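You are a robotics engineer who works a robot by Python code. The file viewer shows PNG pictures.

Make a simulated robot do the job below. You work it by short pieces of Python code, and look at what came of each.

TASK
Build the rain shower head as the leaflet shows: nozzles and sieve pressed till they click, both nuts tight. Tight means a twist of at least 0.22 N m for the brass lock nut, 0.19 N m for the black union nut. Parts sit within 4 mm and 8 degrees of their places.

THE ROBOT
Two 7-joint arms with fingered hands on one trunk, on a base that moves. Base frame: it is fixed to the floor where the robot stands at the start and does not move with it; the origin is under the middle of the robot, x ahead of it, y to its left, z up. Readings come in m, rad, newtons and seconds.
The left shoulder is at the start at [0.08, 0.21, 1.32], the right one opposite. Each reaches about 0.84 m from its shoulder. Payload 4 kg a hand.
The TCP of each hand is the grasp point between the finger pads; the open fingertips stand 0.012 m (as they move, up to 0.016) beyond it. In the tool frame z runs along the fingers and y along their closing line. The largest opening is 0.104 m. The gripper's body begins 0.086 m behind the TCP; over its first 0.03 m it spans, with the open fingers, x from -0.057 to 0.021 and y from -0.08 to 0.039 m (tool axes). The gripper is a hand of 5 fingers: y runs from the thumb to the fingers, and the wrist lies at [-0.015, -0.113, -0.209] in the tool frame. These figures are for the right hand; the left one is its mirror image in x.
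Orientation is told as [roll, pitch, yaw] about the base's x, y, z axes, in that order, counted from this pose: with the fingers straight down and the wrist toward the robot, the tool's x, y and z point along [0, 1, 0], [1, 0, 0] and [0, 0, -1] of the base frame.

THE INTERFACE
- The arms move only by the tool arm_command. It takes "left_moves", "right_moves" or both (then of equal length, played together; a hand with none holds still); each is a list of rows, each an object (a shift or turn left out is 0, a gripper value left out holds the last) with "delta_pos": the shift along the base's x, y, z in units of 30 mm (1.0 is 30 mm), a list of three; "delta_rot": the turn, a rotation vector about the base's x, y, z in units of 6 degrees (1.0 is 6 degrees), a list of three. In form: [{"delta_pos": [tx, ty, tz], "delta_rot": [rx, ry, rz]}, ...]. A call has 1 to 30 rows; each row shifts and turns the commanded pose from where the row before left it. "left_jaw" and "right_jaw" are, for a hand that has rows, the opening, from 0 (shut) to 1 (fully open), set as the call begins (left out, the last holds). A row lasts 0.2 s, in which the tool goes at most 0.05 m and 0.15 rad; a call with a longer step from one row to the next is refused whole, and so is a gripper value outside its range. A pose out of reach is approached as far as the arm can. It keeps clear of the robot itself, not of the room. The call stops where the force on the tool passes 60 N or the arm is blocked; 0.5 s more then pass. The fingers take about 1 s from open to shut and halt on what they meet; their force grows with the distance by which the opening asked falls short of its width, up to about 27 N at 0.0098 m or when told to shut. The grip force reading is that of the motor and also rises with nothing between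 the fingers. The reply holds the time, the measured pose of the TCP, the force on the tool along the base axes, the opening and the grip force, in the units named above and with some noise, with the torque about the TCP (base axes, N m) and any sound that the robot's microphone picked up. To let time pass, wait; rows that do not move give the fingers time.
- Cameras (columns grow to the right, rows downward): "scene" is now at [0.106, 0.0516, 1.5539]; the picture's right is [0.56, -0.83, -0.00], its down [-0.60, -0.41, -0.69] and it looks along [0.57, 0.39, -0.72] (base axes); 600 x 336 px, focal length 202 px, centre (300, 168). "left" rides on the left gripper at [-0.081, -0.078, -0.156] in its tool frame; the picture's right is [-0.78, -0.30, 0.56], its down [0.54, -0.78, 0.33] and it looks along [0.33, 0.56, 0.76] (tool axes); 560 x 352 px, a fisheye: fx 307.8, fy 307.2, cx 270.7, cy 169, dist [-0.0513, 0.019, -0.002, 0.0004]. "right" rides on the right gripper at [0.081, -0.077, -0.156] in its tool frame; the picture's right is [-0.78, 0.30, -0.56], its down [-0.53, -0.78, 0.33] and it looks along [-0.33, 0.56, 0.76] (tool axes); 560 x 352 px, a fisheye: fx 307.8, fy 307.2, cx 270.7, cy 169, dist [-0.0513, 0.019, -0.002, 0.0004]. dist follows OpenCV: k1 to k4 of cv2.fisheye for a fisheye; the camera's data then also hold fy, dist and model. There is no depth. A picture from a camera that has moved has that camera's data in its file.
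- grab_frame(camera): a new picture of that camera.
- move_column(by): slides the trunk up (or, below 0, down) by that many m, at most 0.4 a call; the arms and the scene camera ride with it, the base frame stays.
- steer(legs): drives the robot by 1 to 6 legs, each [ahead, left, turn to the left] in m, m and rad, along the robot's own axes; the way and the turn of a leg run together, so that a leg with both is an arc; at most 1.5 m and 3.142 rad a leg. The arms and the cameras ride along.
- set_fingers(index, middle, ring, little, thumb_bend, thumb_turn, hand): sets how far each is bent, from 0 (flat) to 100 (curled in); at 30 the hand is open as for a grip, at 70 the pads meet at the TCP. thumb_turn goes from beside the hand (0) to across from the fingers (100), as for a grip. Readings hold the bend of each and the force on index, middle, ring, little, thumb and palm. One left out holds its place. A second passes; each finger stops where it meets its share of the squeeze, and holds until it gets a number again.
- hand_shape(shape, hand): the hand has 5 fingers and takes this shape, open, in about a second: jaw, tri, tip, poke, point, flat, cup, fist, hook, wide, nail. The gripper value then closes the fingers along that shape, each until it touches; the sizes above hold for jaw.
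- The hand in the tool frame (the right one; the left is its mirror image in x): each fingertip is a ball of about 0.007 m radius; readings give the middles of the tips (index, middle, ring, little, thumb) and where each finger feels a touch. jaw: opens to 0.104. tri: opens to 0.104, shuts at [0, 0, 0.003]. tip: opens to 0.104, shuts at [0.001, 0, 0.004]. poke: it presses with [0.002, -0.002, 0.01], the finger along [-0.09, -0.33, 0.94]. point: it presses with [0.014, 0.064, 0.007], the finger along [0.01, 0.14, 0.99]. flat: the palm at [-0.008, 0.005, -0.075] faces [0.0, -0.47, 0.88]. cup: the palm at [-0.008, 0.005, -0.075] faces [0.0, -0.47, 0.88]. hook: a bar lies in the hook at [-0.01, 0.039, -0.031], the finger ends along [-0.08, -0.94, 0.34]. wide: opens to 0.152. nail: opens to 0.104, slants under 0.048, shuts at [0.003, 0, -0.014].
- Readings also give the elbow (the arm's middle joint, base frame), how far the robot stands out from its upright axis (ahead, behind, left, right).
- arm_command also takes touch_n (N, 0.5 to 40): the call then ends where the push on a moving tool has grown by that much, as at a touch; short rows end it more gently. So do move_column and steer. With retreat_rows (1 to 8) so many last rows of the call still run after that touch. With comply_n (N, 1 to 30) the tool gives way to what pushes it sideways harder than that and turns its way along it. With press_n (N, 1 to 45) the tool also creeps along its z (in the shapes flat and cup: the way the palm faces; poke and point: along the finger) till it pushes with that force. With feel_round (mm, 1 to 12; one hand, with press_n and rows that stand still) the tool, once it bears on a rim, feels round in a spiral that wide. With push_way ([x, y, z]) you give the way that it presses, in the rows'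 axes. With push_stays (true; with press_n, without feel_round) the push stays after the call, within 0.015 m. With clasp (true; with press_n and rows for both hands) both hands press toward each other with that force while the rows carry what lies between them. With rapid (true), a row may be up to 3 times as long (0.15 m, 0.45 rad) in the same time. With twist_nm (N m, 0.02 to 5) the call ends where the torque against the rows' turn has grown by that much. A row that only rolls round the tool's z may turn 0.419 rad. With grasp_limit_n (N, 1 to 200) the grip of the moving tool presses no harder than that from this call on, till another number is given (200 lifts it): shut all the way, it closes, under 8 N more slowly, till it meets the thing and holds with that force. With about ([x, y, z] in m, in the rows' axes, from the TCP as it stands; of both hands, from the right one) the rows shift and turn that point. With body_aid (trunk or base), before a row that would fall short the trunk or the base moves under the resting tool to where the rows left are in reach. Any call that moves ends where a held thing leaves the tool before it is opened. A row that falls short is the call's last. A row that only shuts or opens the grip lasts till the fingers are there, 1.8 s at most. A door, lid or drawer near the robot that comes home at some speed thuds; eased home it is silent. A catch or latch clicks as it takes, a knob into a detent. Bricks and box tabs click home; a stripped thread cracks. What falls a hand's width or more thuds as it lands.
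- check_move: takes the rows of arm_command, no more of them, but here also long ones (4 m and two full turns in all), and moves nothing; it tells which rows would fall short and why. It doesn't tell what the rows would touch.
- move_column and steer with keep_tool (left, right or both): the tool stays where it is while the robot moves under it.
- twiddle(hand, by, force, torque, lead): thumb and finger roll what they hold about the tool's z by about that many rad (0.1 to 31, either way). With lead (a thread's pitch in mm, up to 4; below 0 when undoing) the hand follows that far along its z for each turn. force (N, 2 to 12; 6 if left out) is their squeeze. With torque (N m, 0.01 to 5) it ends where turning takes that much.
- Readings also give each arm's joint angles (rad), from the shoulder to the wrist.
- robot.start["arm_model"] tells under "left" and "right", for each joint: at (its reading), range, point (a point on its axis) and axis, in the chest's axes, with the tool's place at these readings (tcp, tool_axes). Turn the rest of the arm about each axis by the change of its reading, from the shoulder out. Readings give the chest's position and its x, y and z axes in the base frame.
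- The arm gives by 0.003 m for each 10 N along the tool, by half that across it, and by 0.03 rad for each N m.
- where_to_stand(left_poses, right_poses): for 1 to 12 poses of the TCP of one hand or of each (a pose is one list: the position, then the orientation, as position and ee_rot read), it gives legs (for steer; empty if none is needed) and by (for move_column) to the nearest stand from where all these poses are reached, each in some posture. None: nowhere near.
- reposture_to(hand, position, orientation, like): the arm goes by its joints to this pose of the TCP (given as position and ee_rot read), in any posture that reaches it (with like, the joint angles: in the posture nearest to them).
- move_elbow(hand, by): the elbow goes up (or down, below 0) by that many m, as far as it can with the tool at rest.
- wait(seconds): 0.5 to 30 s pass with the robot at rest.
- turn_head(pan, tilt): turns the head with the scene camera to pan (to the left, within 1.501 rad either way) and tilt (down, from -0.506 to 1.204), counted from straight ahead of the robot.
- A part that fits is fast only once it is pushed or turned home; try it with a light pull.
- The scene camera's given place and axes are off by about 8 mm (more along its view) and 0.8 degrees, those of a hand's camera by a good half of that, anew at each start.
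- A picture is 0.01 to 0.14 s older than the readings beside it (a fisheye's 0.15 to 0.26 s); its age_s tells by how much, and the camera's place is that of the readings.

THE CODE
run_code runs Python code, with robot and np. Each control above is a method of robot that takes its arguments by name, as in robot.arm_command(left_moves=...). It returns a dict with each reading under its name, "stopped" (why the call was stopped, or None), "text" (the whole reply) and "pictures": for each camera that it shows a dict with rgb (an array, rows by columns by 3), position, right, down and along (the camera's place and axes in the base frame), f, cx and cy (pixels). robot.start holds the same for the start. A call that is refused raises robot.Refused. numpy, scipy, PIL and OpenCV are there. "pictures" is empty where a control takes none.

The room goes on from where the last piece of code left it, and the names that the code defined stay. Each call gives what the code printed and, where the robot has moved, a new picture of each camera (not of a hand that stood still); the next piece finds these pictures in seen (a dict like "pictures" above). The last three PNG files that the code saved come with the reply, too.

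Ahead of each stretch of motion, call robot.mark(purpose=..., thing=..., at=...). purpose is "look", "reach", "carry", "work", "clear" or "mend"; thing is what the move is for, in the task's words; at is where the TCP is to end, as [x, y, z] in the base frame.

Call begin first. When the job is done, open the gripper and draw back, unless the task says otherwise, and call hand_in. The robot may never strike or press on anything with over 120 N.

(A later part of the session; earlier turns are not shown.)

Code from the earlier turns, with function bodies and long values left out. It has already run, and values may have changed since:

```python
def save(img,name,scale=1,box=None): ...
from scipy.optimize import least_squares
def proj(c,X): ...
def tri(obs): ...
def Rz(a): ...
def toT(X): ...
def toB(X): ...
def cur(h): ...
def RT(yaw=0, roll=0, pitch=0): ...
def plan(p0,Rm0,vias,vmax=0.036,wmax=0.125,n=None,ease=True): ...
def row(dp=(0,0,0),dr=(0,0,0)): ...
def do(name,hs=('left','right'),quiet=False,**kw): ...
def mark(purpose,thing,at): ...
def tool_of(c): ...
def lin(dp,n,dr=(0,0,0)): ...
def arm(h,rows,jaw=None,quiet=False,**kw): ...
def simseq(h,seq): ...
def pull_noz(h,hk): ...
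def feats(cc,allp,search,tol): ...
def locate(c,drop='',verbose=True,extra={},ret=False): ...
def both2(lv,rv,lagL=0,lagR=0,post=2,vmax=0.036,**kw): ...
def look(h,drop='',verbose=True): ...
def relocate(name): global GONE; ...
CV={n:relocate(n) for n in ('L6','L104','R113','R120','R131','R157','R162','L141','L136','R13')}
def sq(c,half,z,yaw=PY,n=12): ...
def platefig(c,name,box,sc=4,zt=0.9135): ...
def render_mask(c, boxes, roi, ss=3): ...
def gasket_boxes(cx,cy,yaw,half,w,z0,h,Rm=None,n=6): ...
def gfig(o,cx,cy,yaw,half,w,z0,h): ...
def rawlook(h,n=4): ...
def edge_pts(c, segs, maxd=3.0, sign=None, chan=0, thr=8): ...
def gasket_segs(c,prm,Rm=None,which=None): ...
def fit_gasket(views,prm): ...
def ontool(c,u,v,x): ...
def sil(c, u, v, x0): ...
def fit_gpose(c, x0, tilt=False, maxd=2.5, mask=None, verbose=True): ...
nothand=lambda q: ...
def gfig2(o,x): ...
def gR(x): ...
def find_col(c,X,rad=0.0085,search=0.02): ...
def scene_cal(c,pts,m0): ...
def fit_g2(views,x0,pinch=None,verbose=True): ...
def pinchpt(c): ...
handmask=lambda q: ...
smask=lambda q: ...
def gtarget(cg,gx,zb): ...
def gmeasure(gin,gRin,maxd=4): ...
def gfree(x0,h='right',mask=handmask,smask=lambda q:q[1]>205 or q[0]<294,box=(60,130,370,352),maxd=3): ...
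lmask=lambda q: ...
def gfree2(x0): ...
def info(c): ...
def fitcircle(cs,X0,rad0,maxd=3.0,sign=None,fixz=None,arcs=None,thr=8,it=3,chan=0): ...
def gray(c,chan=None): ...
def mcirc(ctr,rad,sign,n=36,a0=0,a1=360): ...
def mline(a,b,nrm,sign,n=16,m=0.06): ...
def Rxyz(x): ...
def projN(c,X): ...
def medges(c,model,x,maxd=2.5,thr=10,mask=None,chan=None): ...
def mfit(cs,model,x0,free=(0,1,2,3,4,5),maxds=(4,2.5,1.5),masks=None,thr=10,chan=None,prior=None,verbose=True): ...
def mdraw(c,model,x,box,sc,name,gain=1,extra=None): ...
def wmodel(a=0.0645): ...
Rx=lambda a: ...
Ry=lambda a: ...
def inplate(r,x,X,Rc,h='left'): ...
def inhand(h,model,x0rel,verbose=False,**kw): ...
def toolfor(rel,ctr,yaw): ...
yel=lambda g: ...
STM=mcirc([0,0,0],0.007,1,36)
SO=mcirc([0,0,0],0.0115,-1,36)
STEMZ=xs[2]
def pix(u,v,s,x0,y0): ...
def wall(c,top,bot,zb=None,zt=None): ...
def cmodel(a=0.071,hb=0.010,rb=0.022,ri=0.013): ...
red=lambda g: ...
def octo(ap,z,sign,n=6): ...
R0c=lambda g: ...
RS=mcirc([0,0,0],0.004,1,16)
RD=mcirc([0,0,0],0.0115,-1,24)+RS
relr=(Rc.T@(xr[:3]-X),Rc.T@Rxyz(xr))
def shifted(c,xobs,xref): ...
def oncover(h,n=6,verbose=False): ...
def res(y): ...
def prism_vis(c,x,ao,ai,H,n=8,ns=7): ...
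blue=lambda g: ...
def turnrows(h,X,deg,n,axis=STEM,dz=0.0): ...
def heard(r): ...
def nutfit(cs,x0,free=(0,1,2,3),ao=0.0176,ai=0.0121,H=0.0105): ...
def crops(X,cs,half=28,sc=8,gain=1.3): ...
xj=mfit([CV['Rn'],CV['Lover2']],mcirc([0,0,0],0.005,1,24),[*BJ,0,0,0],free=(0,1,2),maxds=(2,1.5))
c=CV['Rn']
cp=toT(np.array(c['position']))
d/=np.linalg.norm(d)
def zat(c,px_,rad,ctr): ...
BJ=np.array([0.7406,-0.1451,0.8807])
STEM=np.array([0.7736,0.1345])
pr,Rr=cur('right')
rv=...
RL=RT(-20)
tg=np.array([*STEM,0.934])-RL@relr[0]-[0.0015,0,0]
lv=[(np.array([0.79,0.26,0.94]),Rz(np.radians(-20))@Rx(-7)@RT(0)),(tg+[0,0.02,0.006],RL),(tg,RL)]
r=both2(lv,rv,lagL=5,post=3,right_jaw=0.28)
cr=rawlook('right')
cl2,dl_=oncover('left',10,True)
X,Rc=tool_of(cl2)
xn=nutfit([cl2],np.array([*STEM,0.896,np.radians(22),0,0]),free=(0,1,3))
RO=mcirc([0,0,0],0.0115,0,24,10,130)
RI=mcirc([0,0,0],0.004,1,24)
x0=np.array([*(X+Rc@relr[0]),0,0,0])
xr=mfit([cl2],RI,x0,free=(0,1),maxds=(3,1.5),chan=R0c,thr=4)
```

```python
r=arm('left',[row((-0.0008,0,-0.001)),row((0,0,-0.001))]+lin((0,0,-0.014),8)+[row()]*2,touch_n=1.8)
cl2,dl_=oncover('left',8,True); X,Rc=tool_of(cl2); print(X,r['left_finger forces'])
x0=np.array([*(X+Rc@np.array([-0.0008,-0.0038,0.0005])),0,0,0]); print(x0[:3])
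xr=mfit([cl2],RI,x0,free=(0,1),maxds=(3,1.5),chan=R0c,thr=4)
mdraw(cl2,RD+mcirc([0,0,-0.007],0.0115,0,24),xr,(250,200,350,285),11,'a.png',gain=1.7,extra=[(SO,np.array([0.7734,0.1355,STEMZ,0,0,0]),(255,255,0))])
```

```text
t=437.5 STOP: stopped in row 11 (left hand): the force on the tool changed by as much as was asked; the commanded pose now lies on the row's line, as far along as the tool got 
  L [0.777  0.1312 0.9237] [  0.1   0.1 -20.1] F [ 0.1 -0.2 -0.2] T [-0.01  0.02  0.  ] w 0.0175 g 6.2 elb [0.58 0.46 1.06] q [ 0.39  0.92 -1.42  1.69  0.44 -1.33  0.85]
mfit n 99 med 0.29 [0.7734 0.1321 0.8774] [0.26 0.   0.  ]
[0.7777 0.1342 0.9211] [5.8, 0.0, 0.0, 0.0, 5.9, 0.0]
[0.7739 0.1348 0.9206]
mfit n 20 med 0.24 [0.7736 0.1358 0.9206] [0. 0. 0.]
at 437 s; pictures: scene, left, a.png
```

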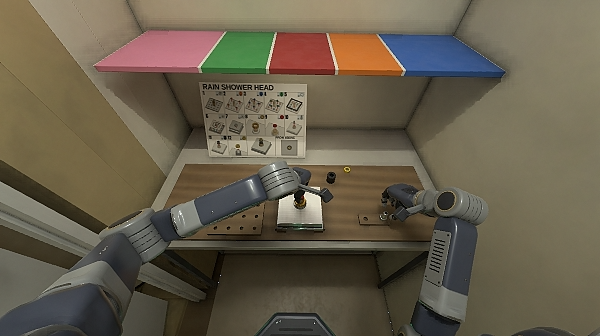

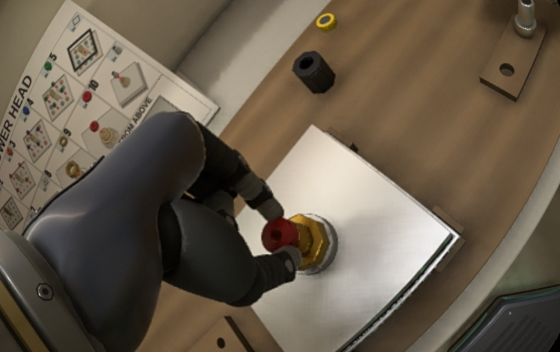

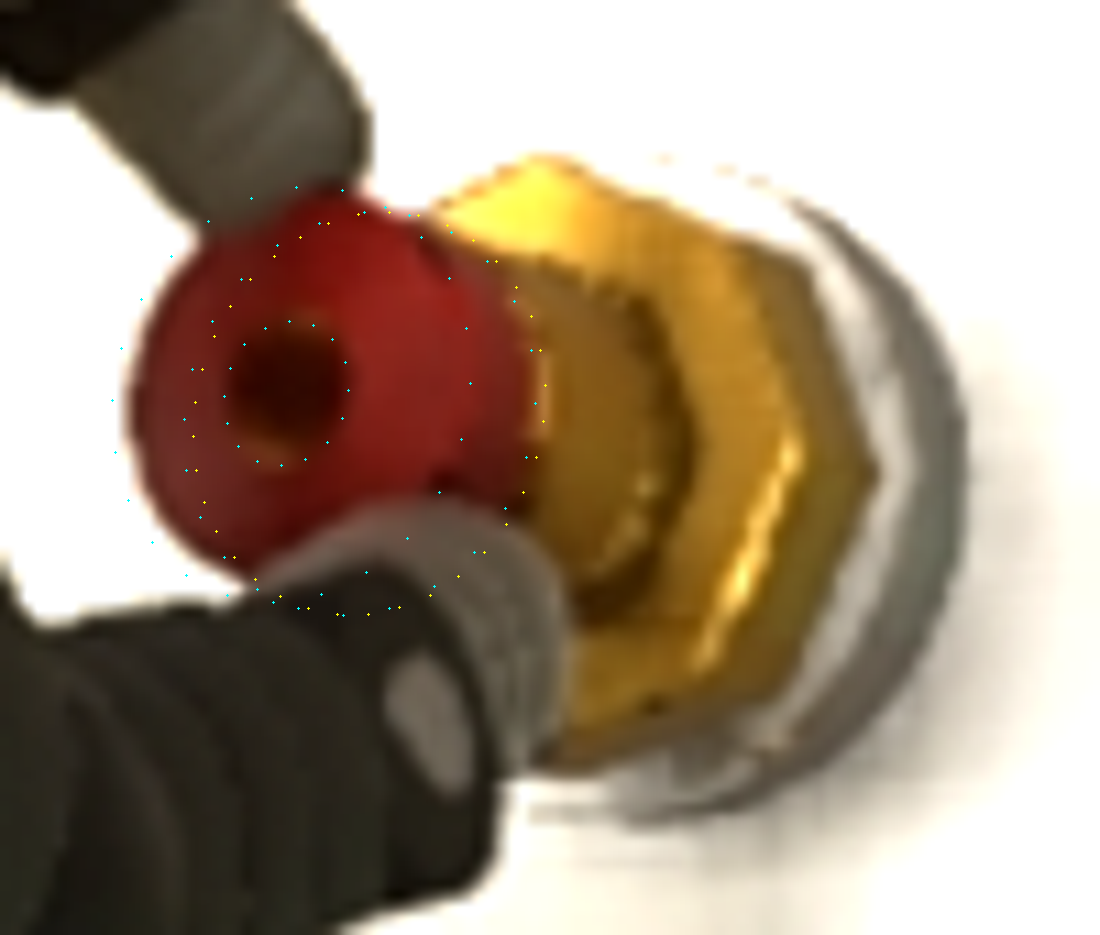

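```python
def vcam(c,X2,R2):
    X,Rc=tool_of(c); Q=R2@Rc.T; d=dict(c)
    d['position']=toB(X2+Q@(toT(np.array(c['position']))-X))
    for k in ('right','down','along'): d[k]=toB(Q@toT(np.array(c[k])))
    return d
for X2,yaw,roll,pit in [([0.80,0.345,0.905],-45,-25,0),([0.79,0.32,0.90],-60,-20,0),([0.78,0.31,0.89],-70,-10,0),([0.78,0.31,0.89],-70,-20,0),([0.78,0.30,0.88],-65,-15,-10)]:
    R2=Rz(np.radians(yaw))@Ry(pit)@Rx(roll)@RT(0); v=vcam(cl2,np.array(X2),R2)
    print(X2,yaw,roll,info(v),np.round(projN(v,[np.array([0.774,0.135,0.965]),np.array([0.774,0.135,0.885]),np.array([0.703,0.206,0.875]),np.array([0.845,0.206,0.875])])).tolist())
    simseq('left',[(np.array(X2),R2)])
```

```text
[0.8, 0.345, 0.905] -45 -25 [0.744 0.391 1.075] [[399.0, -13.0], [393.0, 57.0], [452.0, 135.0], [303.0, 92.0]]
[0.8   0.345 0.905] -45 margin 0.71 [ 0.92  0.96 -1.27  1.17  1.62 -1.29 -0.6 ] [0.5  0.56 1.07]
[0.79, 0.32, 0.9] -60 -20 [0.735 0.371 1.068] [[317.0, -25.0], [331.0, 47.0], [411.0, 112.0], [247.0, 109.0]]
[0.79 0.32 0.9 ] -60 margin 0.67 [ 0.83  1.   -1.3   1.15  1.65 -1.33 -0.78] [0.52 0.55 1.08]
[0.78, 0.31, 0.89] -70 -10 [0.707 0.36  1.052] [[243.0, -29.0], [283.0, 39.0], [377.0, 83.0], [214.0, 124.0]]
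[0.78 0.31 0.89] -70 margin 0.72 [ 0.87  1.02 -1.41  1.27  1.61 -1.25 -0.9 ] [0.52 0.56 1.09]
[0.78, 0.31, 0.89] -70 -20 [0.734 0.37  1.058] [[263.0, -24.0], [286.0, 49.0], [376.0, 100.0], [209.0, 123.0]]
[0.78 0.31 0.89] -70 margin 0.61 [ 0.76  1.02 -1.32  1.08  1.69 -1.4  -0.93] [0.54 0.54 1.09]
[0.78, 0.3, 0.88] -65 -15 [0.704 0.375 1.031] [[273.0, -14.0], [305.0, 61.0], [392.0, 108.0], [224.0, 134.0]]
[0.78 0.3  0.88] -65 margin 0.72 [ 0.92  0.93 -1.4   1.21  1.75 -1.2  -1.01] [0.49 0.55 1.07]
at 437 s; pictures: none, as the robot has not moved
```

```python
res_=[]
pts=[np.array([0.774,0.135,0.975]),np.array([0.774,0.135,0.885])]
for u in (0.74,0.78,0.82):
  for v_ in (0.30,0.34,0.38):
    for z in (0.90,0.93,0.96):
      for yaw in (-30,-15,0):
        for roll in (-15,-25,-35):
          R2=Rz(np.radians(yaw))@Rx(roll)@RT(0); v=vcam(cl2,np.array([u,v_,z]),R2)
          q=projN(v,pts); cp=toT(np.array(v['position'])); dd=np.hypot(cp[0]-0.774,cp[1]-0.135)
          if dd>0.205 and q[:,0].max()<520 and q[:,1].min()>22:
              res_.append((round(np.degrees(np.arctan2(cp[2]-0.93,dd)),1),round(dd,3),u,v_,z,yaw,roll,np.round(q).tolist()))
res_.sort()
for x in res_[:14]: print(x)
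```

```text
(np.float64(24.7), np.float64(0.3), 0.82, 0.38, 0.9, -30, -35, [[487.0, 29.0], [457.0, 97.0]])
(np.float64(25.4), np.float64(0.291), 0.78, 0.38, 0.9, -15, -35, [[507.0, 44.0], [472.0, 113.0]])
(np.float64(27.6), np.float64(0.264), 0.74, 0.34, 0.9, -15, -35, [[456.0, 25.0], [427.0, 100.0]])
(np.float64(28.0), np.float64(0.26), 0.82, 0.34, 0.9, -30, -35, [[482.0, 40.0], [447.0, 114.0]])
(np.float64(28.8), np.float64(0.252), 0.78, 0.34, 0.9, -15, -35, [[493.0, 51.0], [455.0, 126.0]])
(np.float64(28.9), np.float64(0.251), 0.74, 0.34, 0.9, 0, -35, [[508.0, 61.0], [466.0, 135.0]])
(np.float64(29.0), np.float64(0.304), 0.78, 0.38, 0.93, -30, -35, [[443.0, 34.0], [419.0, 98.0]])
(np.float64(29.2), np.float64(0.301), 0.74, 0.38, 0.93, -15, -35, [[464.0, 45.0], [436.0, 109.0]])
(np.float64(29.3), np.float64(0.3), 0.82, 0.38, 0.93, -30, -35, [[477.0, 53.0], [447.0, 116.0]])
(np.float64(30.0), np.float64(0.291), 0.78, 0.38, 0.93, -15, -35, [[495.0, 69.0], [461.0, 131.0]])
(np.float64(30.3), np.float64(0.287), 0.74, 0.38, 0.93, 0, -35, [[515.0, 85.0], [477.0, 146.0]])
(np.float64(31.3), np.float64(0.227), 0.74, 0.3, 0.9, -15, -35, [[433.0, 31.0], [404.0, 113.0]])
(np.float64(31.6), np.float64(0.225), 0.78, 0.3, 0.9, -30, -35, [[428.0, 30.0], [399.0, 113.0]])
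(np.float64(31.6), np.float64(0.274), 0.74, 0.34, 0.93, -30, -35, [[394.0, 27.0], [376.0, 96.0]])
at 437 s; pictures: none, as the robot has not moved
```

```python
cr=rawlook('right'); JT=mcirc([0,0,0],0.0047,1,24)
xj=mfit([cr],JT,[*BJ,0,0,0],free=(0,1),maxds=(5,2,1.5))
mark('clear','red restrictor',np.array([0.78,0.34,0.905]))
r=arm('left',[row((0,0,-0.0005)),row()],jaw=0.33)
print(r['left_finger forces'])
r=do('move_elbow',hs=['right'],hand='right',by=0.03)
mark('reach','chrome ball joint',np.array([xj[0],xj[1],0.872]))
pr,Rr=cur('right'); pl,Rl=cur('left')
LV=np.array([0.78,0.34,0.905]); LR=Rz(np.radians(-20))@Rx(-35)@RT(0)
lv=[(pl+[0.002,0.008,0.012],Rl),(np.array([0.785,0.21,0.945]),Rz(np.radians(-20))@Rx(-14)@RT(0)),(LV,LR)]
RJ=RT(15)
rv=[(np.array([xj[0],xj[1],0.8722])-RJ@np.array([0.0005,0,0]),RJ)]
r=both2(lv,rv,lagR=4,post=3)
cr=rawlook('right'); X,Rc=tool_of(cr)
xj=mfit([cr],JT,xj,free=(0,1),maxds=(5,2,1.5)); inplate(r,xj,X,Rc,'right')
cl2,dl_=oncover('left',8,True)
save(cr['rgb'],'a.png',6,(200,140,360,300)); save(cl2['rgb'],'b.png',7,(390,20,520,170))
```

```text
mfit n 24 med 0.09 [ 0.7412 -0.1429  0.8807] [0. 0. 0.]
t=439.2  
  L [0.7768 0.1315 0.923 ] [  0.1   0.1 -20.1] F [ 0.4  0.  -0.6] T [0.05 0.01 0.02] w 0.0347 g 0.1 elb [0.58 0.46 1.06] q [ 0.39  0.92 -1.42  1.69  0.44 -1.32  0.85]
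[0.0, 0.1, 0.0, 0.0, 0.0, 0.0]
t=440.9  
  R [ 0.7425 -0.1475  0.8968] [ 0.2 -0.1 14.8] F [ 0.7  0.  -0.1] T [ 0.02  0.01 -0.01] w 0.0305 g 0.0 elb [ 0.36 -0.2   0.98] q [ 1.46  0.47 -1.29  1.86  0.65 -1.33 -0.25]
t=444.0  
  L [0.7804 0.3413 0.9036] [-34.8   0.2 -19.7] F [0.3 1.2 1. ] T [ 0.01 -0.   -0.02] w 0.0347 g 0.0 elb [0.42 0.54 1.02] q [ 1.2   0.74 -1.3   1.46  1.41 -1.16 -0.16]
  R [ 0.7422 -0.1424  0.8758] [ 0.1 -0.1 14.8] F [-0.9 -0.  -0.3] T [ 0.01 -0.02  0.02] w 0.0305 g 0.1 elb [ 0.36 -0.18  0.97] q [ 1.5   0.4  -1.33  1.82  0.6  -1.28 -0.3 ]
mfit n 24 med 0.25 [ 0.7421 -0.1461  0.8807] [0. 0. 0.]
 tips [array([20.3,  8.6, -8.9]), array([-1.9, -6.5, 42.1]), array([-22.2,  -1.5,  -7.8])]  touch []
mfit n 114 med 0.26 [0.7734 0.1375 0.8784] [0.44 0.   0.  ]
at 444 s; pictures: scene, right, left, a.png, b.png
```

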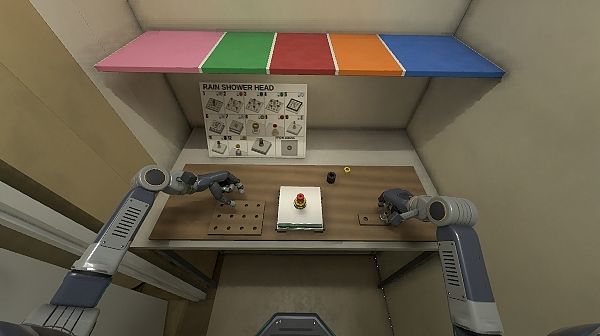

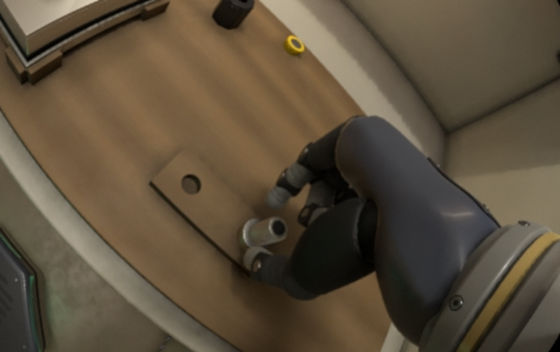

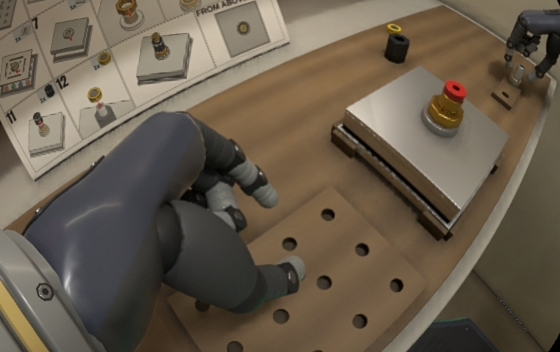

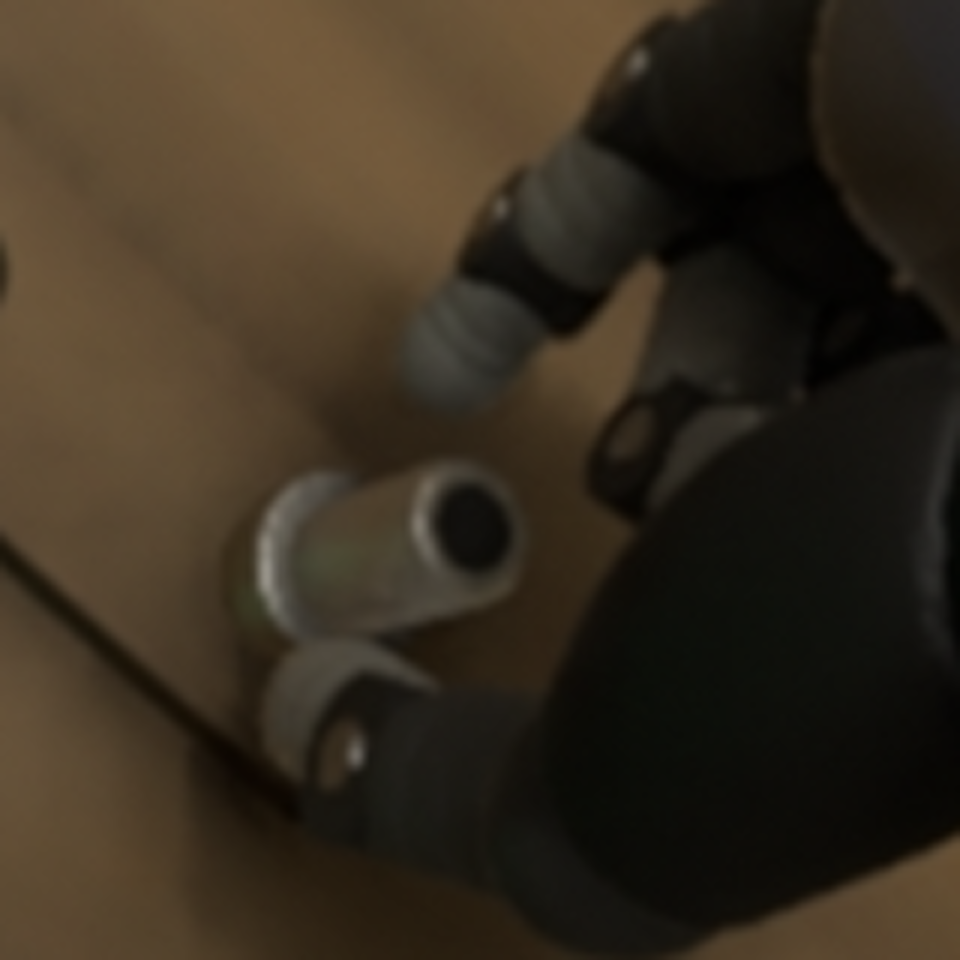

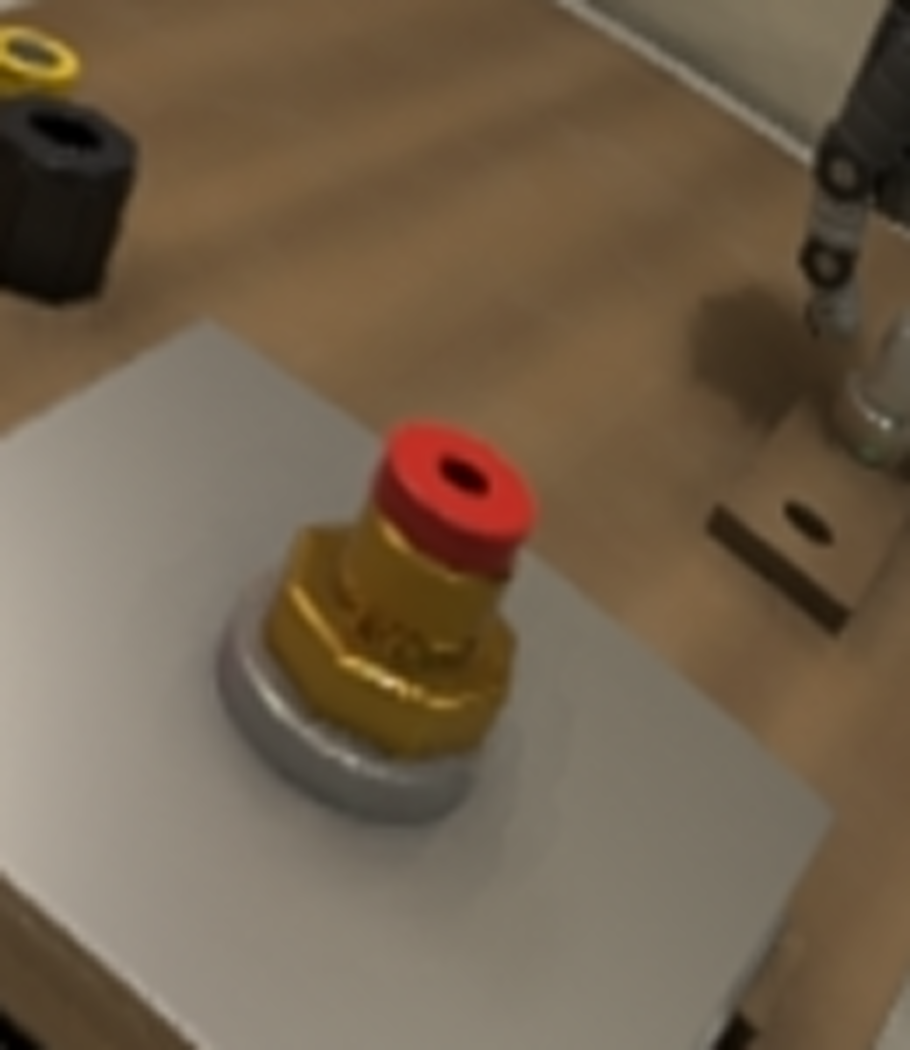

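```python
CV['Lv1']=cl2
r=arm('right',[row((0.0004,-0.0018,-0.0015)),row((0.0004,-0.0017,-0.0015)),row(),row()])
cr=rawlook('right'); X,Rc=tool_of(cr)
xj=mfit([cr],JT,xj,free=(0,1),maxds=(5,2,1.5)); inplate(r,xj,X,Rc,'right'); print(Rc.T@(xj[:3]-X))
JM=mcirc([0,0,0],0.007,0)+mcirc([0,0,-0.0262],0.011,0)+mcirc([0,0,-0.0362],0.011,0)
mdraw(cr,JM,xj,(210,160,330,290),8,'a.png',gain=1.5)
```

```text
t=444.9  
  R [ 0.7415 -0.1449  0.8712] [ 0.1 -0.1 14.8] F [0.6 0.2 1. ] T [-0.01 -0.02  0.01] w 0.0305 g 0.1 elb [ 0.36 -0.18  0.97] q [ 1.51  0.39 -1.33  1.81  0.61 -1.27 -0.32]
mfit n 24 med 0.23 [ 0.7411 -0.1444  0.8807] [0. 0. 0.]
 tips [array([ 20.7,   4.4, -13.5]), array([ -1.5, -10.8,  37.5]), array([-21.8,  -5.8, -12.4])]  touch []
[ 0.0007 -0.0003 -0.0095]
at 445 s; pictures: scene, right, a.png
```

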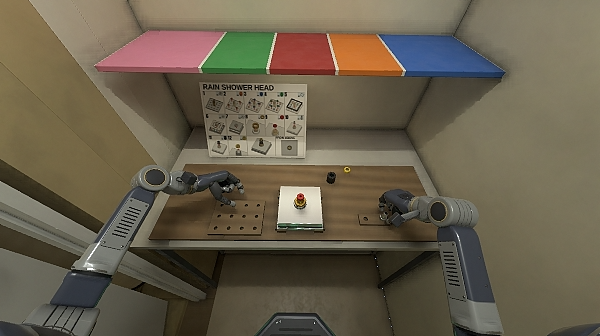

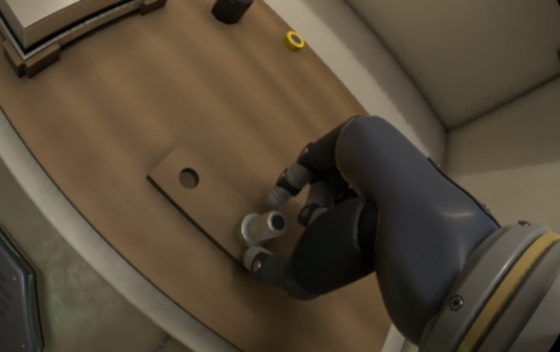

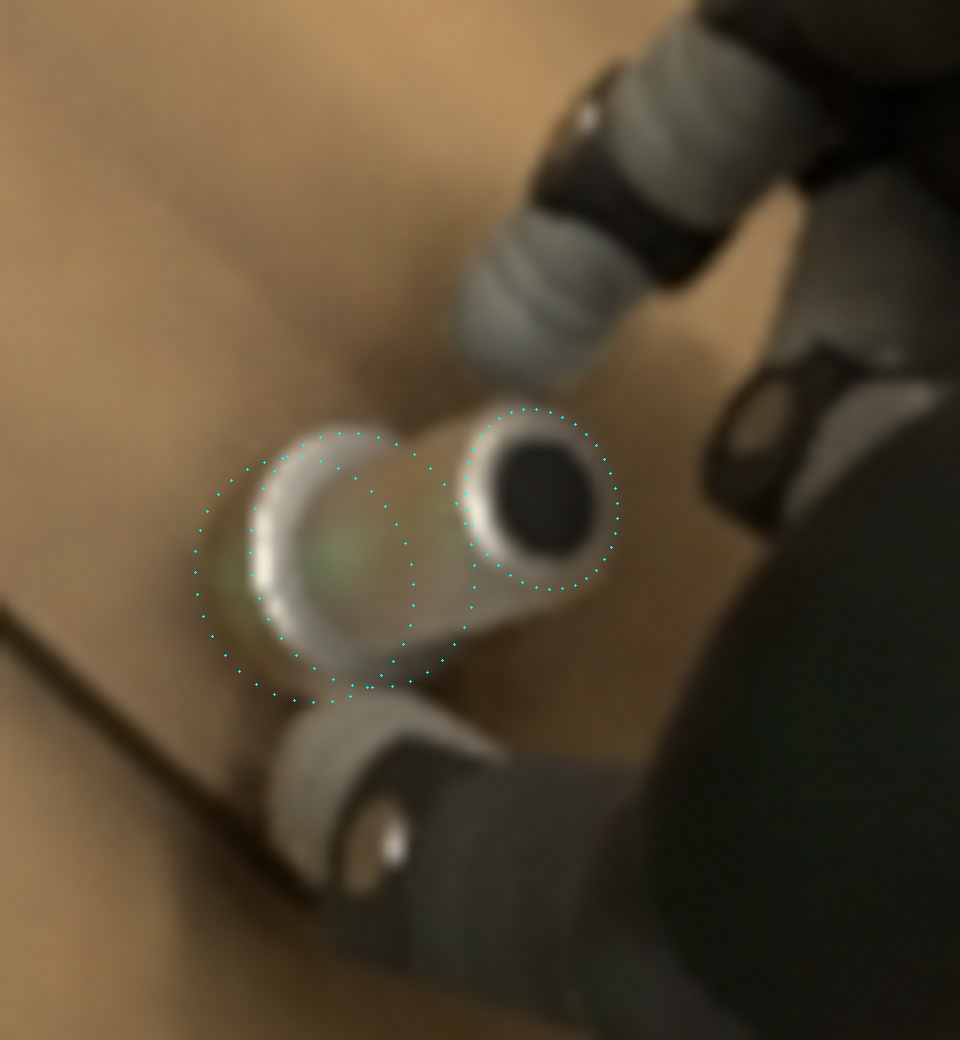

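```python
r=arm('right',[row()]*5,jaw=0.0,grasp_limit_n=10)
print(r['right_finger forces'],r.get('right_touch'))
mark('carry','chrome ball joint',np.array([STEM[0],STEM[1],0.947]))
r=arm('right',[row((0,0,0.004)),row((0,0,0.007)),row((0,0,0.009)),row((0,0,0.009))]+[row()]*3)
print(r['right_finger forces'],r.get('right_touch'),r['right_mean force'])
cr=rawlook('right',8); X,Rc=tool_of(cr); cl=rawlook('left',8)
x0=np.array([*(X+Rc@np.array([0.0007,-0.0003,-0.0095])),0,0,0])
xj=mfit([cr],JT,x0,free=(0,1),maxds=(5,2,1.5)); print(Rc.T@(xj[:3]-X))
mdraw(cr,JM,xj,(210,160,330,290),8,'a.png',gain=1.5)
save(cl['rgb'],'b.png',12,(485,20,560,110))
```

```text
t=447.0  
  R [ 0.7417 -0.1448  0.8711] [ 0.1 -0.1 14.8] F [0.3 0.4 0.2] T [ 0.02 -0.03  0.01] w 0.0124 g 9.8 elb [ 0.36 -0.18  0.97] q [ 1.51  0.39 -1.34  1.81  0.61 -1.27 -0.32]
[9.3, 0.1, 0.0, 0.1, 8.8, 0.0] [[0.0005, 0.007, 0.004], None, None, None, [-0.0002, -0.0095, 0.0018]]
t=448.5  
  R [ 0.7418 -0.1448  0.9002] [ 0.1 -0.1 14.8] F [-0.3 -1.  -0.2] T [ 0.01 -0.03 -0.04] w 0.0128 g 9.3 elb [ 0.37 -0.19  0.98] q [ 1.45  0.46 -1.28  1.86  0.64 -1.33 -0.26]
[9.0, 0.0, 0.0, 0.0, 9.0, 0.0] [[0.0008, 0.0063, 0.0048], None, None, None, [0.0005, -0.0085, 0.0028]] [0.29, -0.27, -0.45]
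mfit n 24 med 0.22 [ 0.7406 -0.1441  0.9097] [0. 0. 0.]
[ 0.0009 -0.001  -0.0095]
at 449 s; pictures: scene, right, a.png, b.png
```

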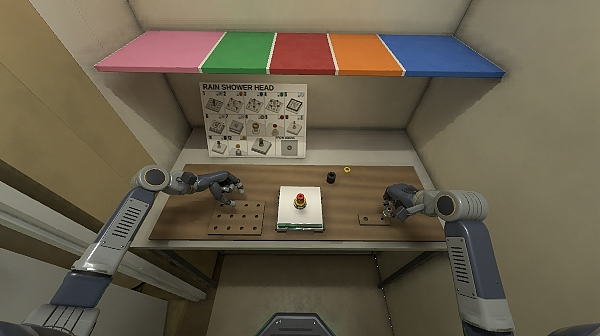

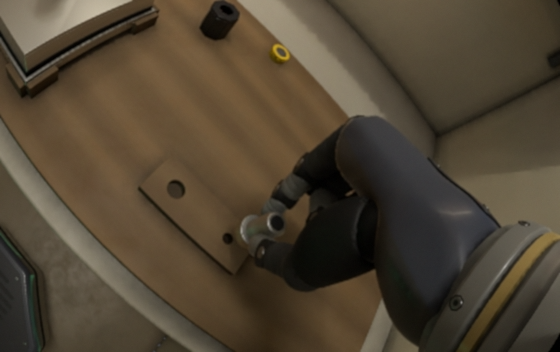

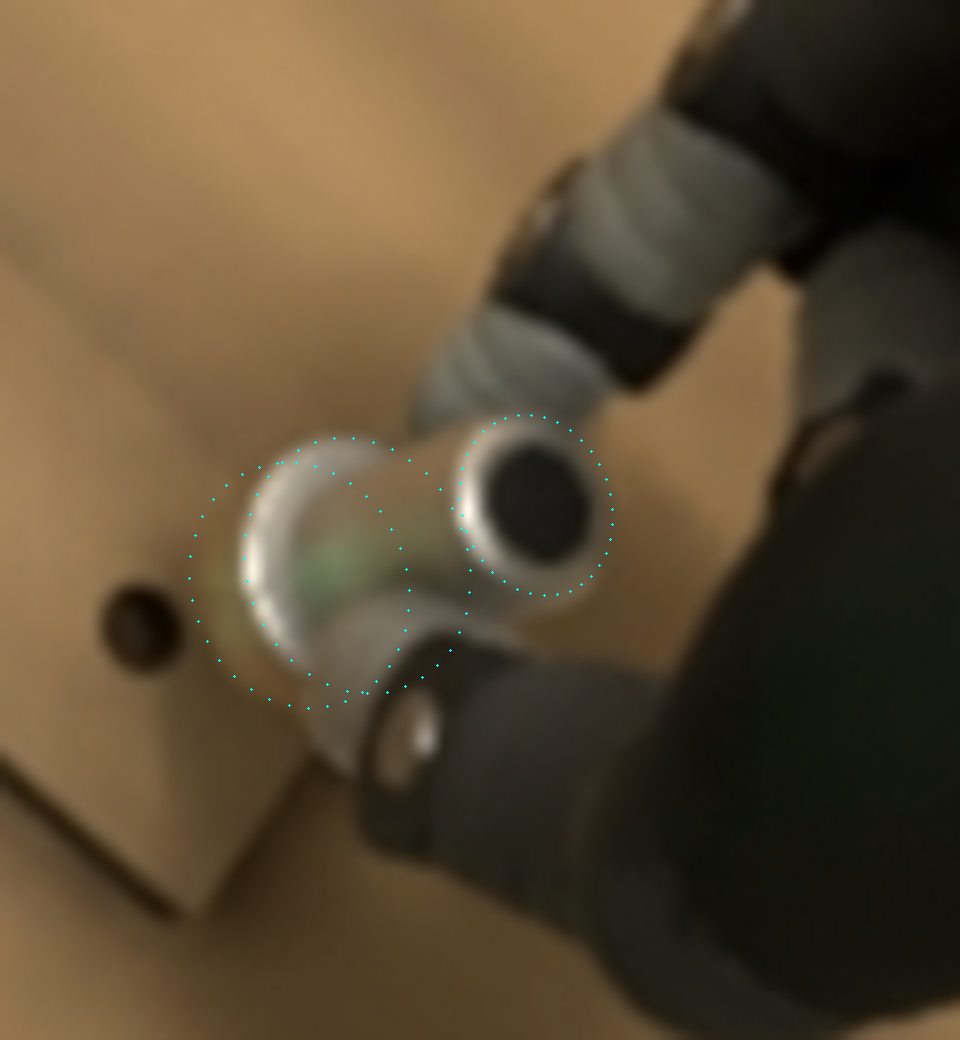

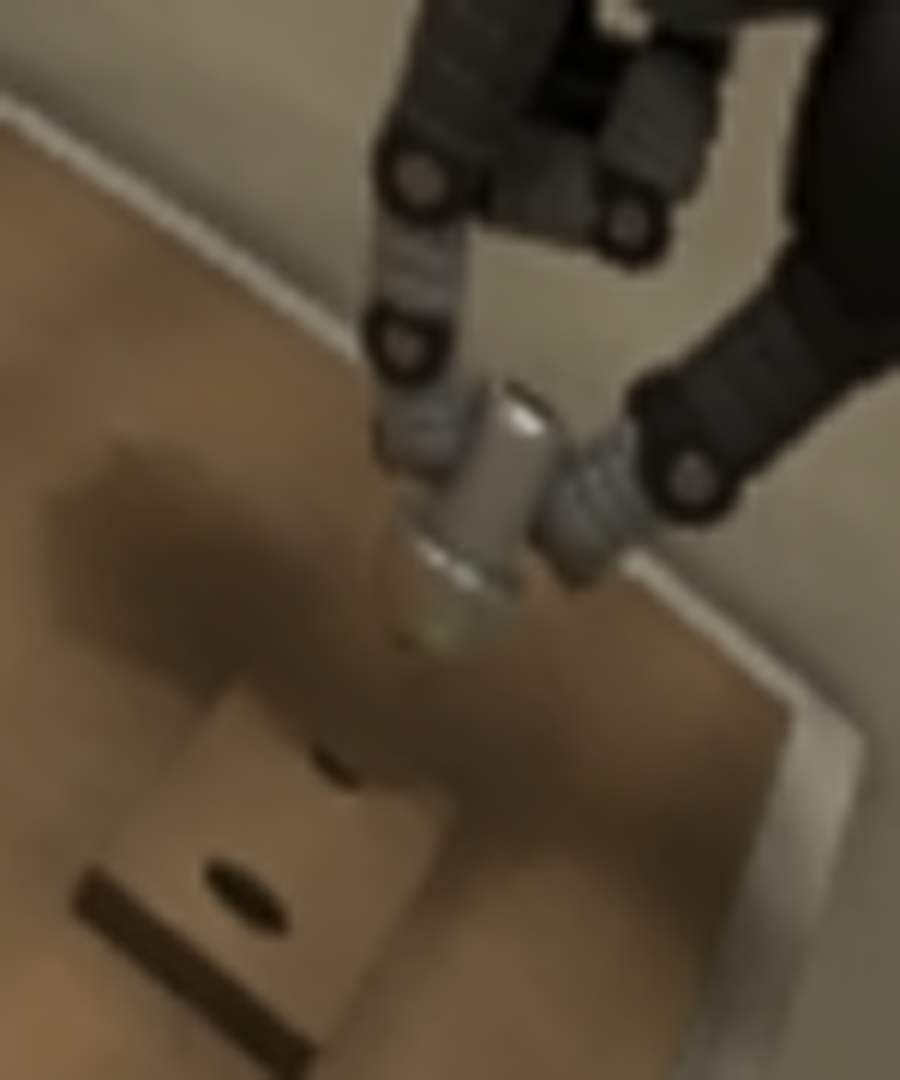

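```python
relj=np.array([0.0009,-0.001,-0.0095])
STEM=np.array([0.7735,0.1352])
pr,Rr=cur('right'); RJ=RT(30)
tg=np.array([*STEM,0.973])-RJ@relj
r=arm('right',plan(pr,Rr,[(np.array([0.748,-0.10,0.94]),RT(17)),(np.array([0.768,0.06,0.972]),RT(27)),(tg+[0,-0.008,0.003],RJ),(tg,RJ)],vmax=0.036)+[row()]*3)
cr2,dr_=oncover('right',8,True); cl2,dl_=oncover('left',8,True)
X,Rc=tool_of(cr2); print(X)
xj=mfit([cr2],JT,[*(X+Rc@relj),0,0,0],free=(0,1),maxds=(5,2,1.5)); print(Rc.T@(xj[:3]-X))
mdraw(cr2,JM,xj,(180,170,310,280),8,'a.png',gain=1.5,extra=[(RD,np.array([*STEM,0.9203,0,0,0]),(255,255,0))])
mdraw(cl2,JM,xj,(420,20,510,130),10,'b.png',gain=1.3,extra=[(RD,np.array([*STEM,0.9203,0,0,0]),(255,255,0))])
```

```text
t=451.2  
  R [0.7752 0.135  0.9618] [ 0.1  0.1 30.3] F [-0.5 -0.2 -0.2] T [-0.04  0.01 -0.01] w 0.0128 g 9.6 elb [ 0.55 -0.17  1.03] q [ 0.42  0.8  -1.15  1.76  0.52 -1.41  0.43]
mfit n 111 med 0.11 [0.7739 0.1343 0.8754] [0.35 0.   0.  ]
mfit n 106 med 0.16 [0.7748 0.1354 0.8763] [0.34 0.   0.  ]
[0.7754 0.1358 0.9612]
mfit n 21 med 0.12 [0.7744 0.1359 0.9707] [0. 0. 0.]
[ 0.0007 -0.0008 -0.0095]
at 451 s; pictures: scene, right, a.png, b.png
```

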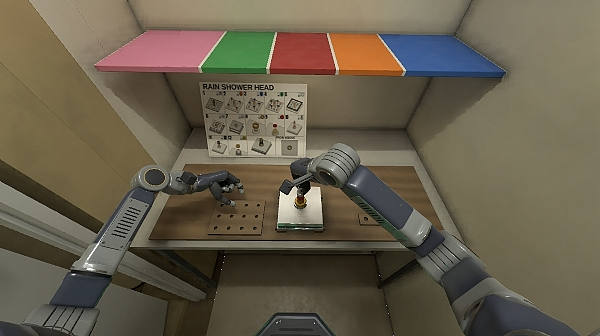

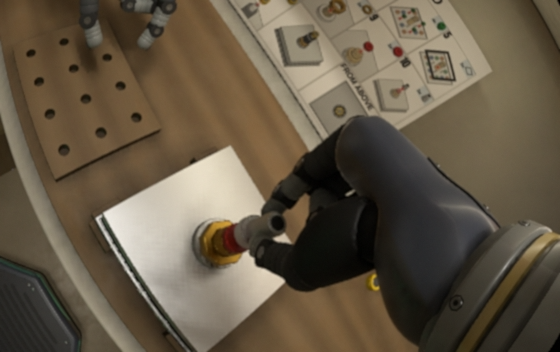

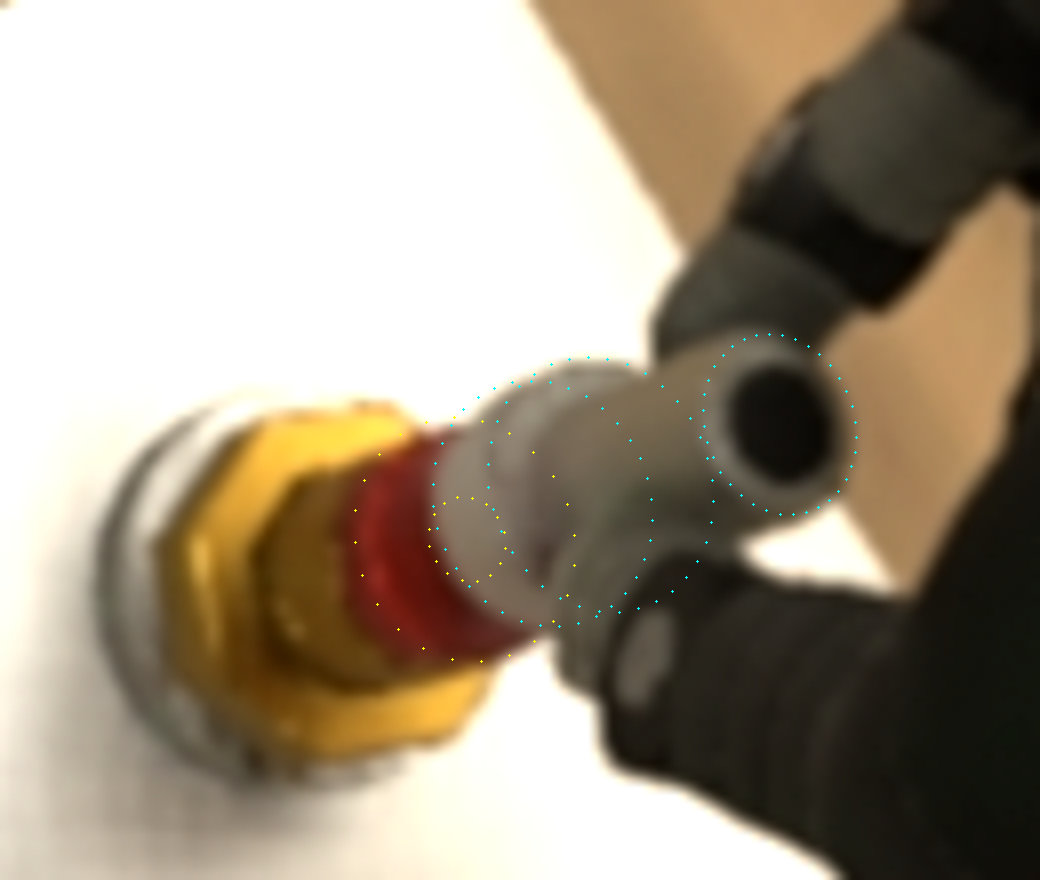

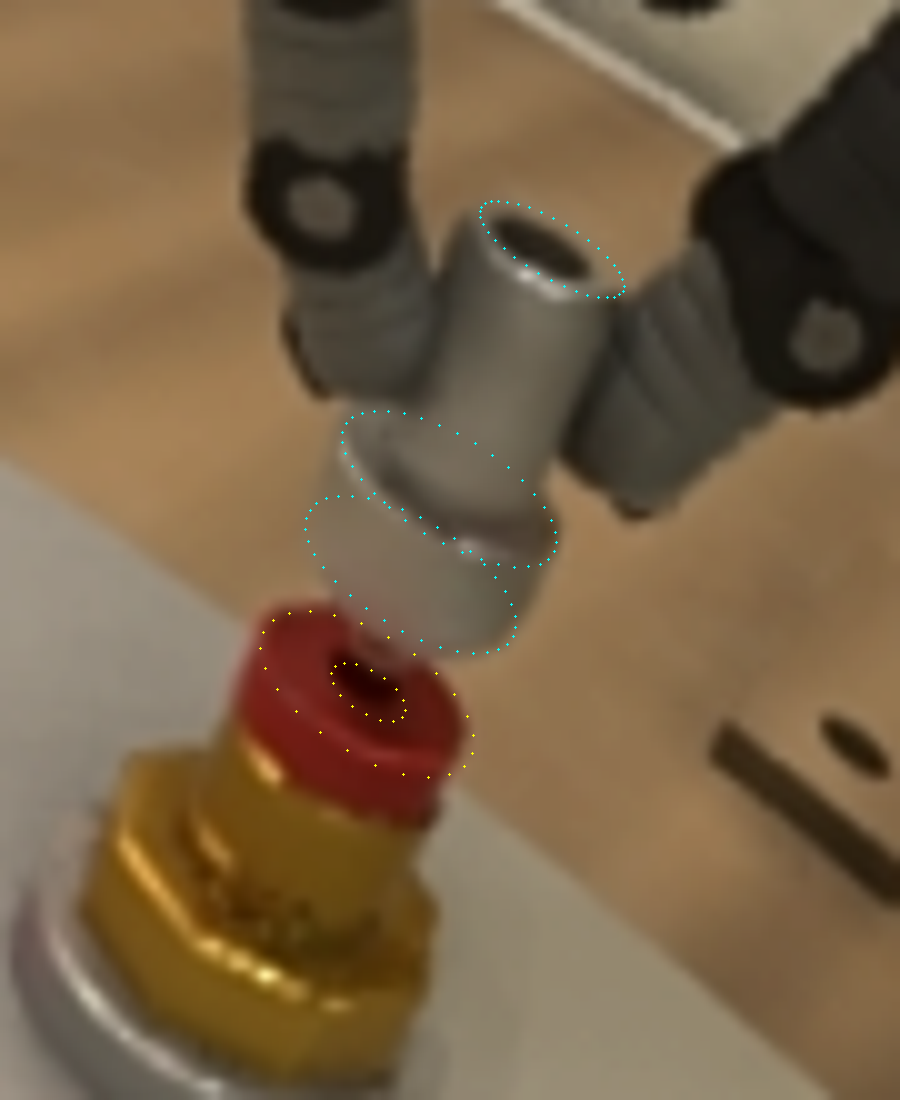

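```python
def arc_facing(c,ctr,rad,z,sign,span=70,n=14,back=False):
    cp=toT(np.array(c['position'])); a=np.degrees(np.arctan2(cp[1]-ctr[1],cp[0]-ctr[0]))+(180 if back else 0)
    return mcirc([0,0,z],rad,sign,n,a-span,a+span+2*span/(n-1)*0.999)
def sides(c,ctr,rad,z0,z1,n=6,sign=0):
    cp=toT(np.array(c['position'])); d=np.array([cp[0]-ctr[0],cp[1]-ctr[1],0]); d/=np.linalg.norm(d); t=np.array([-d[1],d[0],0])
    return mline(t*rad+[0,0,z0],t*rad+[0,0,z1],t,sign,n)+mline(-t*rad+[0,0,z0],-t*rad+[0,0,z1],-t,sign,n)
# restrictor: red silhouette
x0=np.array([*STEM,0.9203,0,0,0])
mo={0:arc_facing(cr2,STEM,0.0113,-0.0068,-1,85,20)+sides(cr2,STEM,0.0113,-0.006,-0.001,3,-1),
    1:arc_facing(cl2,STEM,0.0113,-0.0068,-1,75,20)+sides(cl2,STEM,0.0113,-0.006,-0.001,4,-1)+mcirc([0,0,0],0.0113,-1,6,-25,5)+mcirc([0,0,0],0.0113,-1,6,205,235)}
rg=lambda g:(g[...,0]-g[...,1]*1.6)
xr=mfit([cr2,cl2],mo,x0,free=(0,1,2),maxds=(3,1.5),chan=rg,thr=4)
xr1=mfit([CV['Lv1']],RS,x0,free=(0,1),maxds=(3,1.5),chan=R0c)
mo={0:JT+arc_facing(cr2,STEM,0.011,-0.0362,0,75,16)+mcirc([0,0,-0.0262],0.011,0,8,40,95)+sides(cr2,STEM,0.011,-0.035,-0.028,3),
    1:JT+sides(cl2,STEM,0.011,-0.035,-0.028,5)+arc_facing(cl2,STEM,0.011,-0.0362,0,80,16)+sides(cl2,STEM,0.007,-0.004,-0.001,2)}
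xj2=mfit([cr2,cl2],mo,xj,free=(0,1,2,4,5),maxds=(2,1.5),thr=3)
for L_ in (0.0362,0.045): print(xj2[:3]+Rxyz(xj2)@[0,0,-L_])
JM2=JM+mcirc([0,0,-0.045],0.0035,0,16)
mdraw(cr2,JM2,xj2,(200,185,300,270),10,'a.png',gain=1.5,extra=[(RD+mcirc([0,0,-0.0068],0.0113,0),xr,(255,255,0))])
mdraw(cl2,JM2,xj2,(430,30,495,110),14,'b.png',gain=1.5,extra=[(RD+mcirc([0,0,-0.0068],0.0113,0),xr,(255,255,0))])
```

```text
mfit n 65 med 0.18 [0.7746 0.1341 0.9199] [0. 0. 0.]
mfit n 16 med 0.30 [0.7754 0.135  0.9203] [0. 0. 0.]
mfit n 94 med 0.24 [0.7751 0.1358 0.9698] [ 0.   -0.23  1.25]
[0.7743 0.1356 0.9336]
[0.7741 0.1356 0.9248]
at 451 s; pictures: a.png, b.png
```

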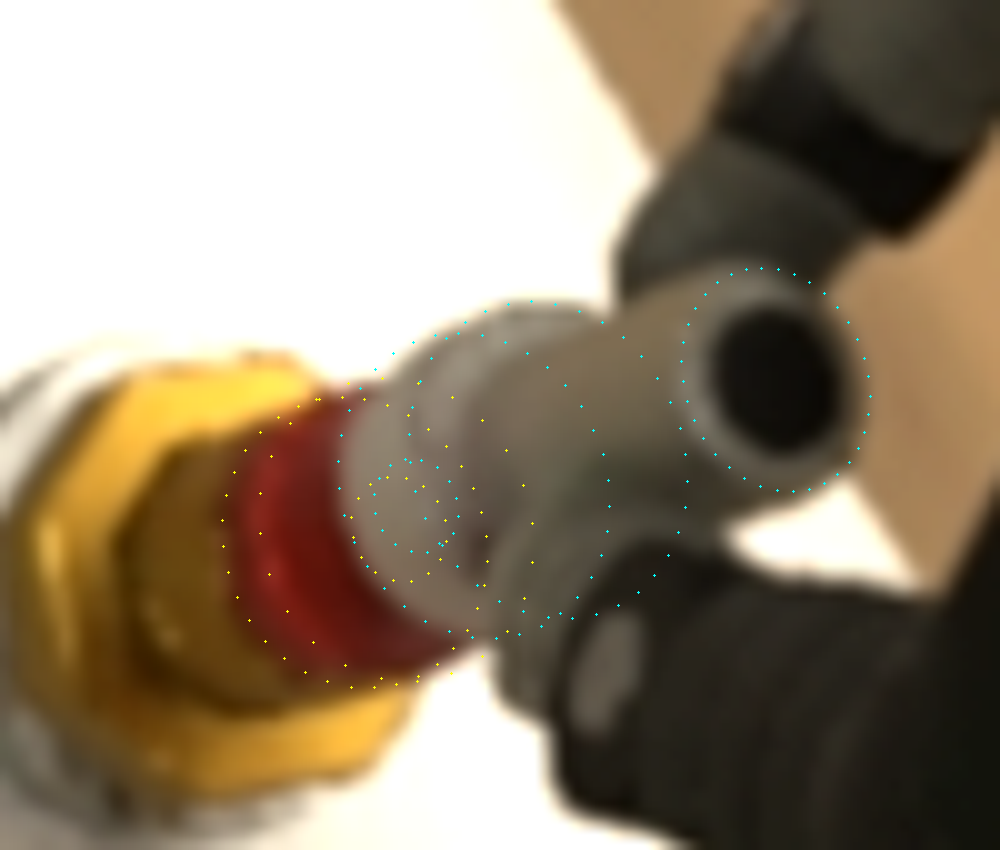

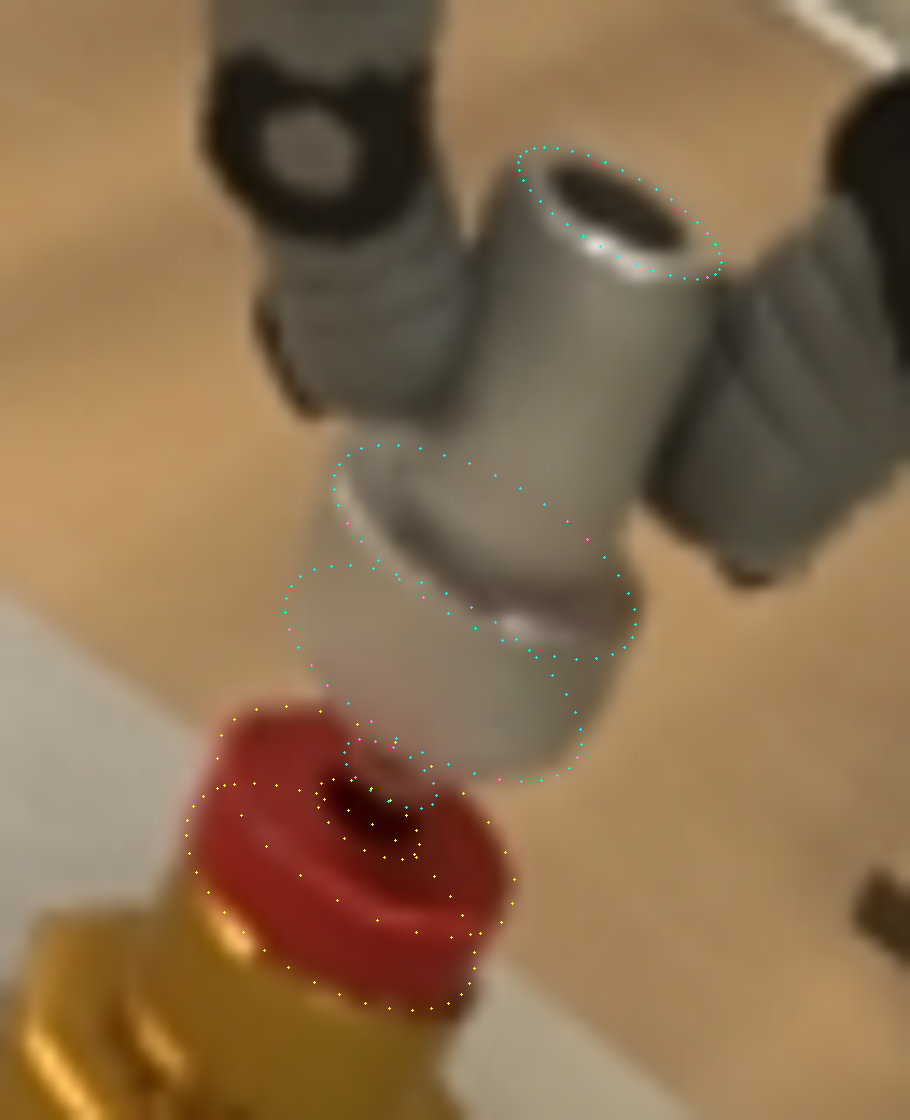

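```python
r=arm('right',[row((0.0005,-0.0014,-0.0005)),row((0,0,-0.001))]+lin((0,0,-0.015),9)+[row()]*2,touch_n=1.8)
cr2,dr_=oncover('right',8,True); cl2,dl_=oncover('left',8,True)
X,Rc=tool_of(cr2); print(X,r['right_finger forces'])
x0=xj2.copy(); x0[:3]=X+Rc@np.array([0.0007,-0.0008,-0.0087])
xj3=mfit([cr2,cl2],JT,x0,free=(0,1,2),maxds=(4,2,1.5))
mdraw(cr2,JM2,xj3,(200,185,300,270),10,'a.png',gain=1.5,extra=[(RD+mcirc([0,0,-0.0068],0.0113,0),xr,(255,255,0))])
mdraw(cl2,JM2,xj3,(430,30,495,110),14,'b.png',gain=1.5,extra=[(RD+mcirc([0,0,-0.0068],0.0113,0),xr,(255,255,0))])
```

```text
t=453.6 STOP: stopped in row 10 (right hand): the force on the tool changed by as much as was asked; the commanded pose now lies on the row's line, as far along as the tool got 
  R [0.7758 0.1333 0.9516] [ 0.1  0.1 30.3] F [-0.3  0.1  0.4] T [ 0.   -0.04  0.01] w 0.013 g 9.6 elb [ 0.54 -0.17  1.03] q [ 0.43  0.77 -1.17  1.76  0.51 -1.39  0.42]
mfit n 125 med 0.11 [0.7753 0.1351 0.8746] [0.37 0.   0.  ]
mfit n 106 med 0.13 [0.7749 0.1354 0.8762] [0.37 0.   0.  ]
[0.7746 0.1333 0.9518] [9.2, 0.0, 0.0, 0.0, 9.3, 0.1]
mfit n 42 med 0.10 [0.7743 0.133  0.9606] [ 0.   -0.23  1.25]
at 454 s; pictures: scene, right, a.png, b.png
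```

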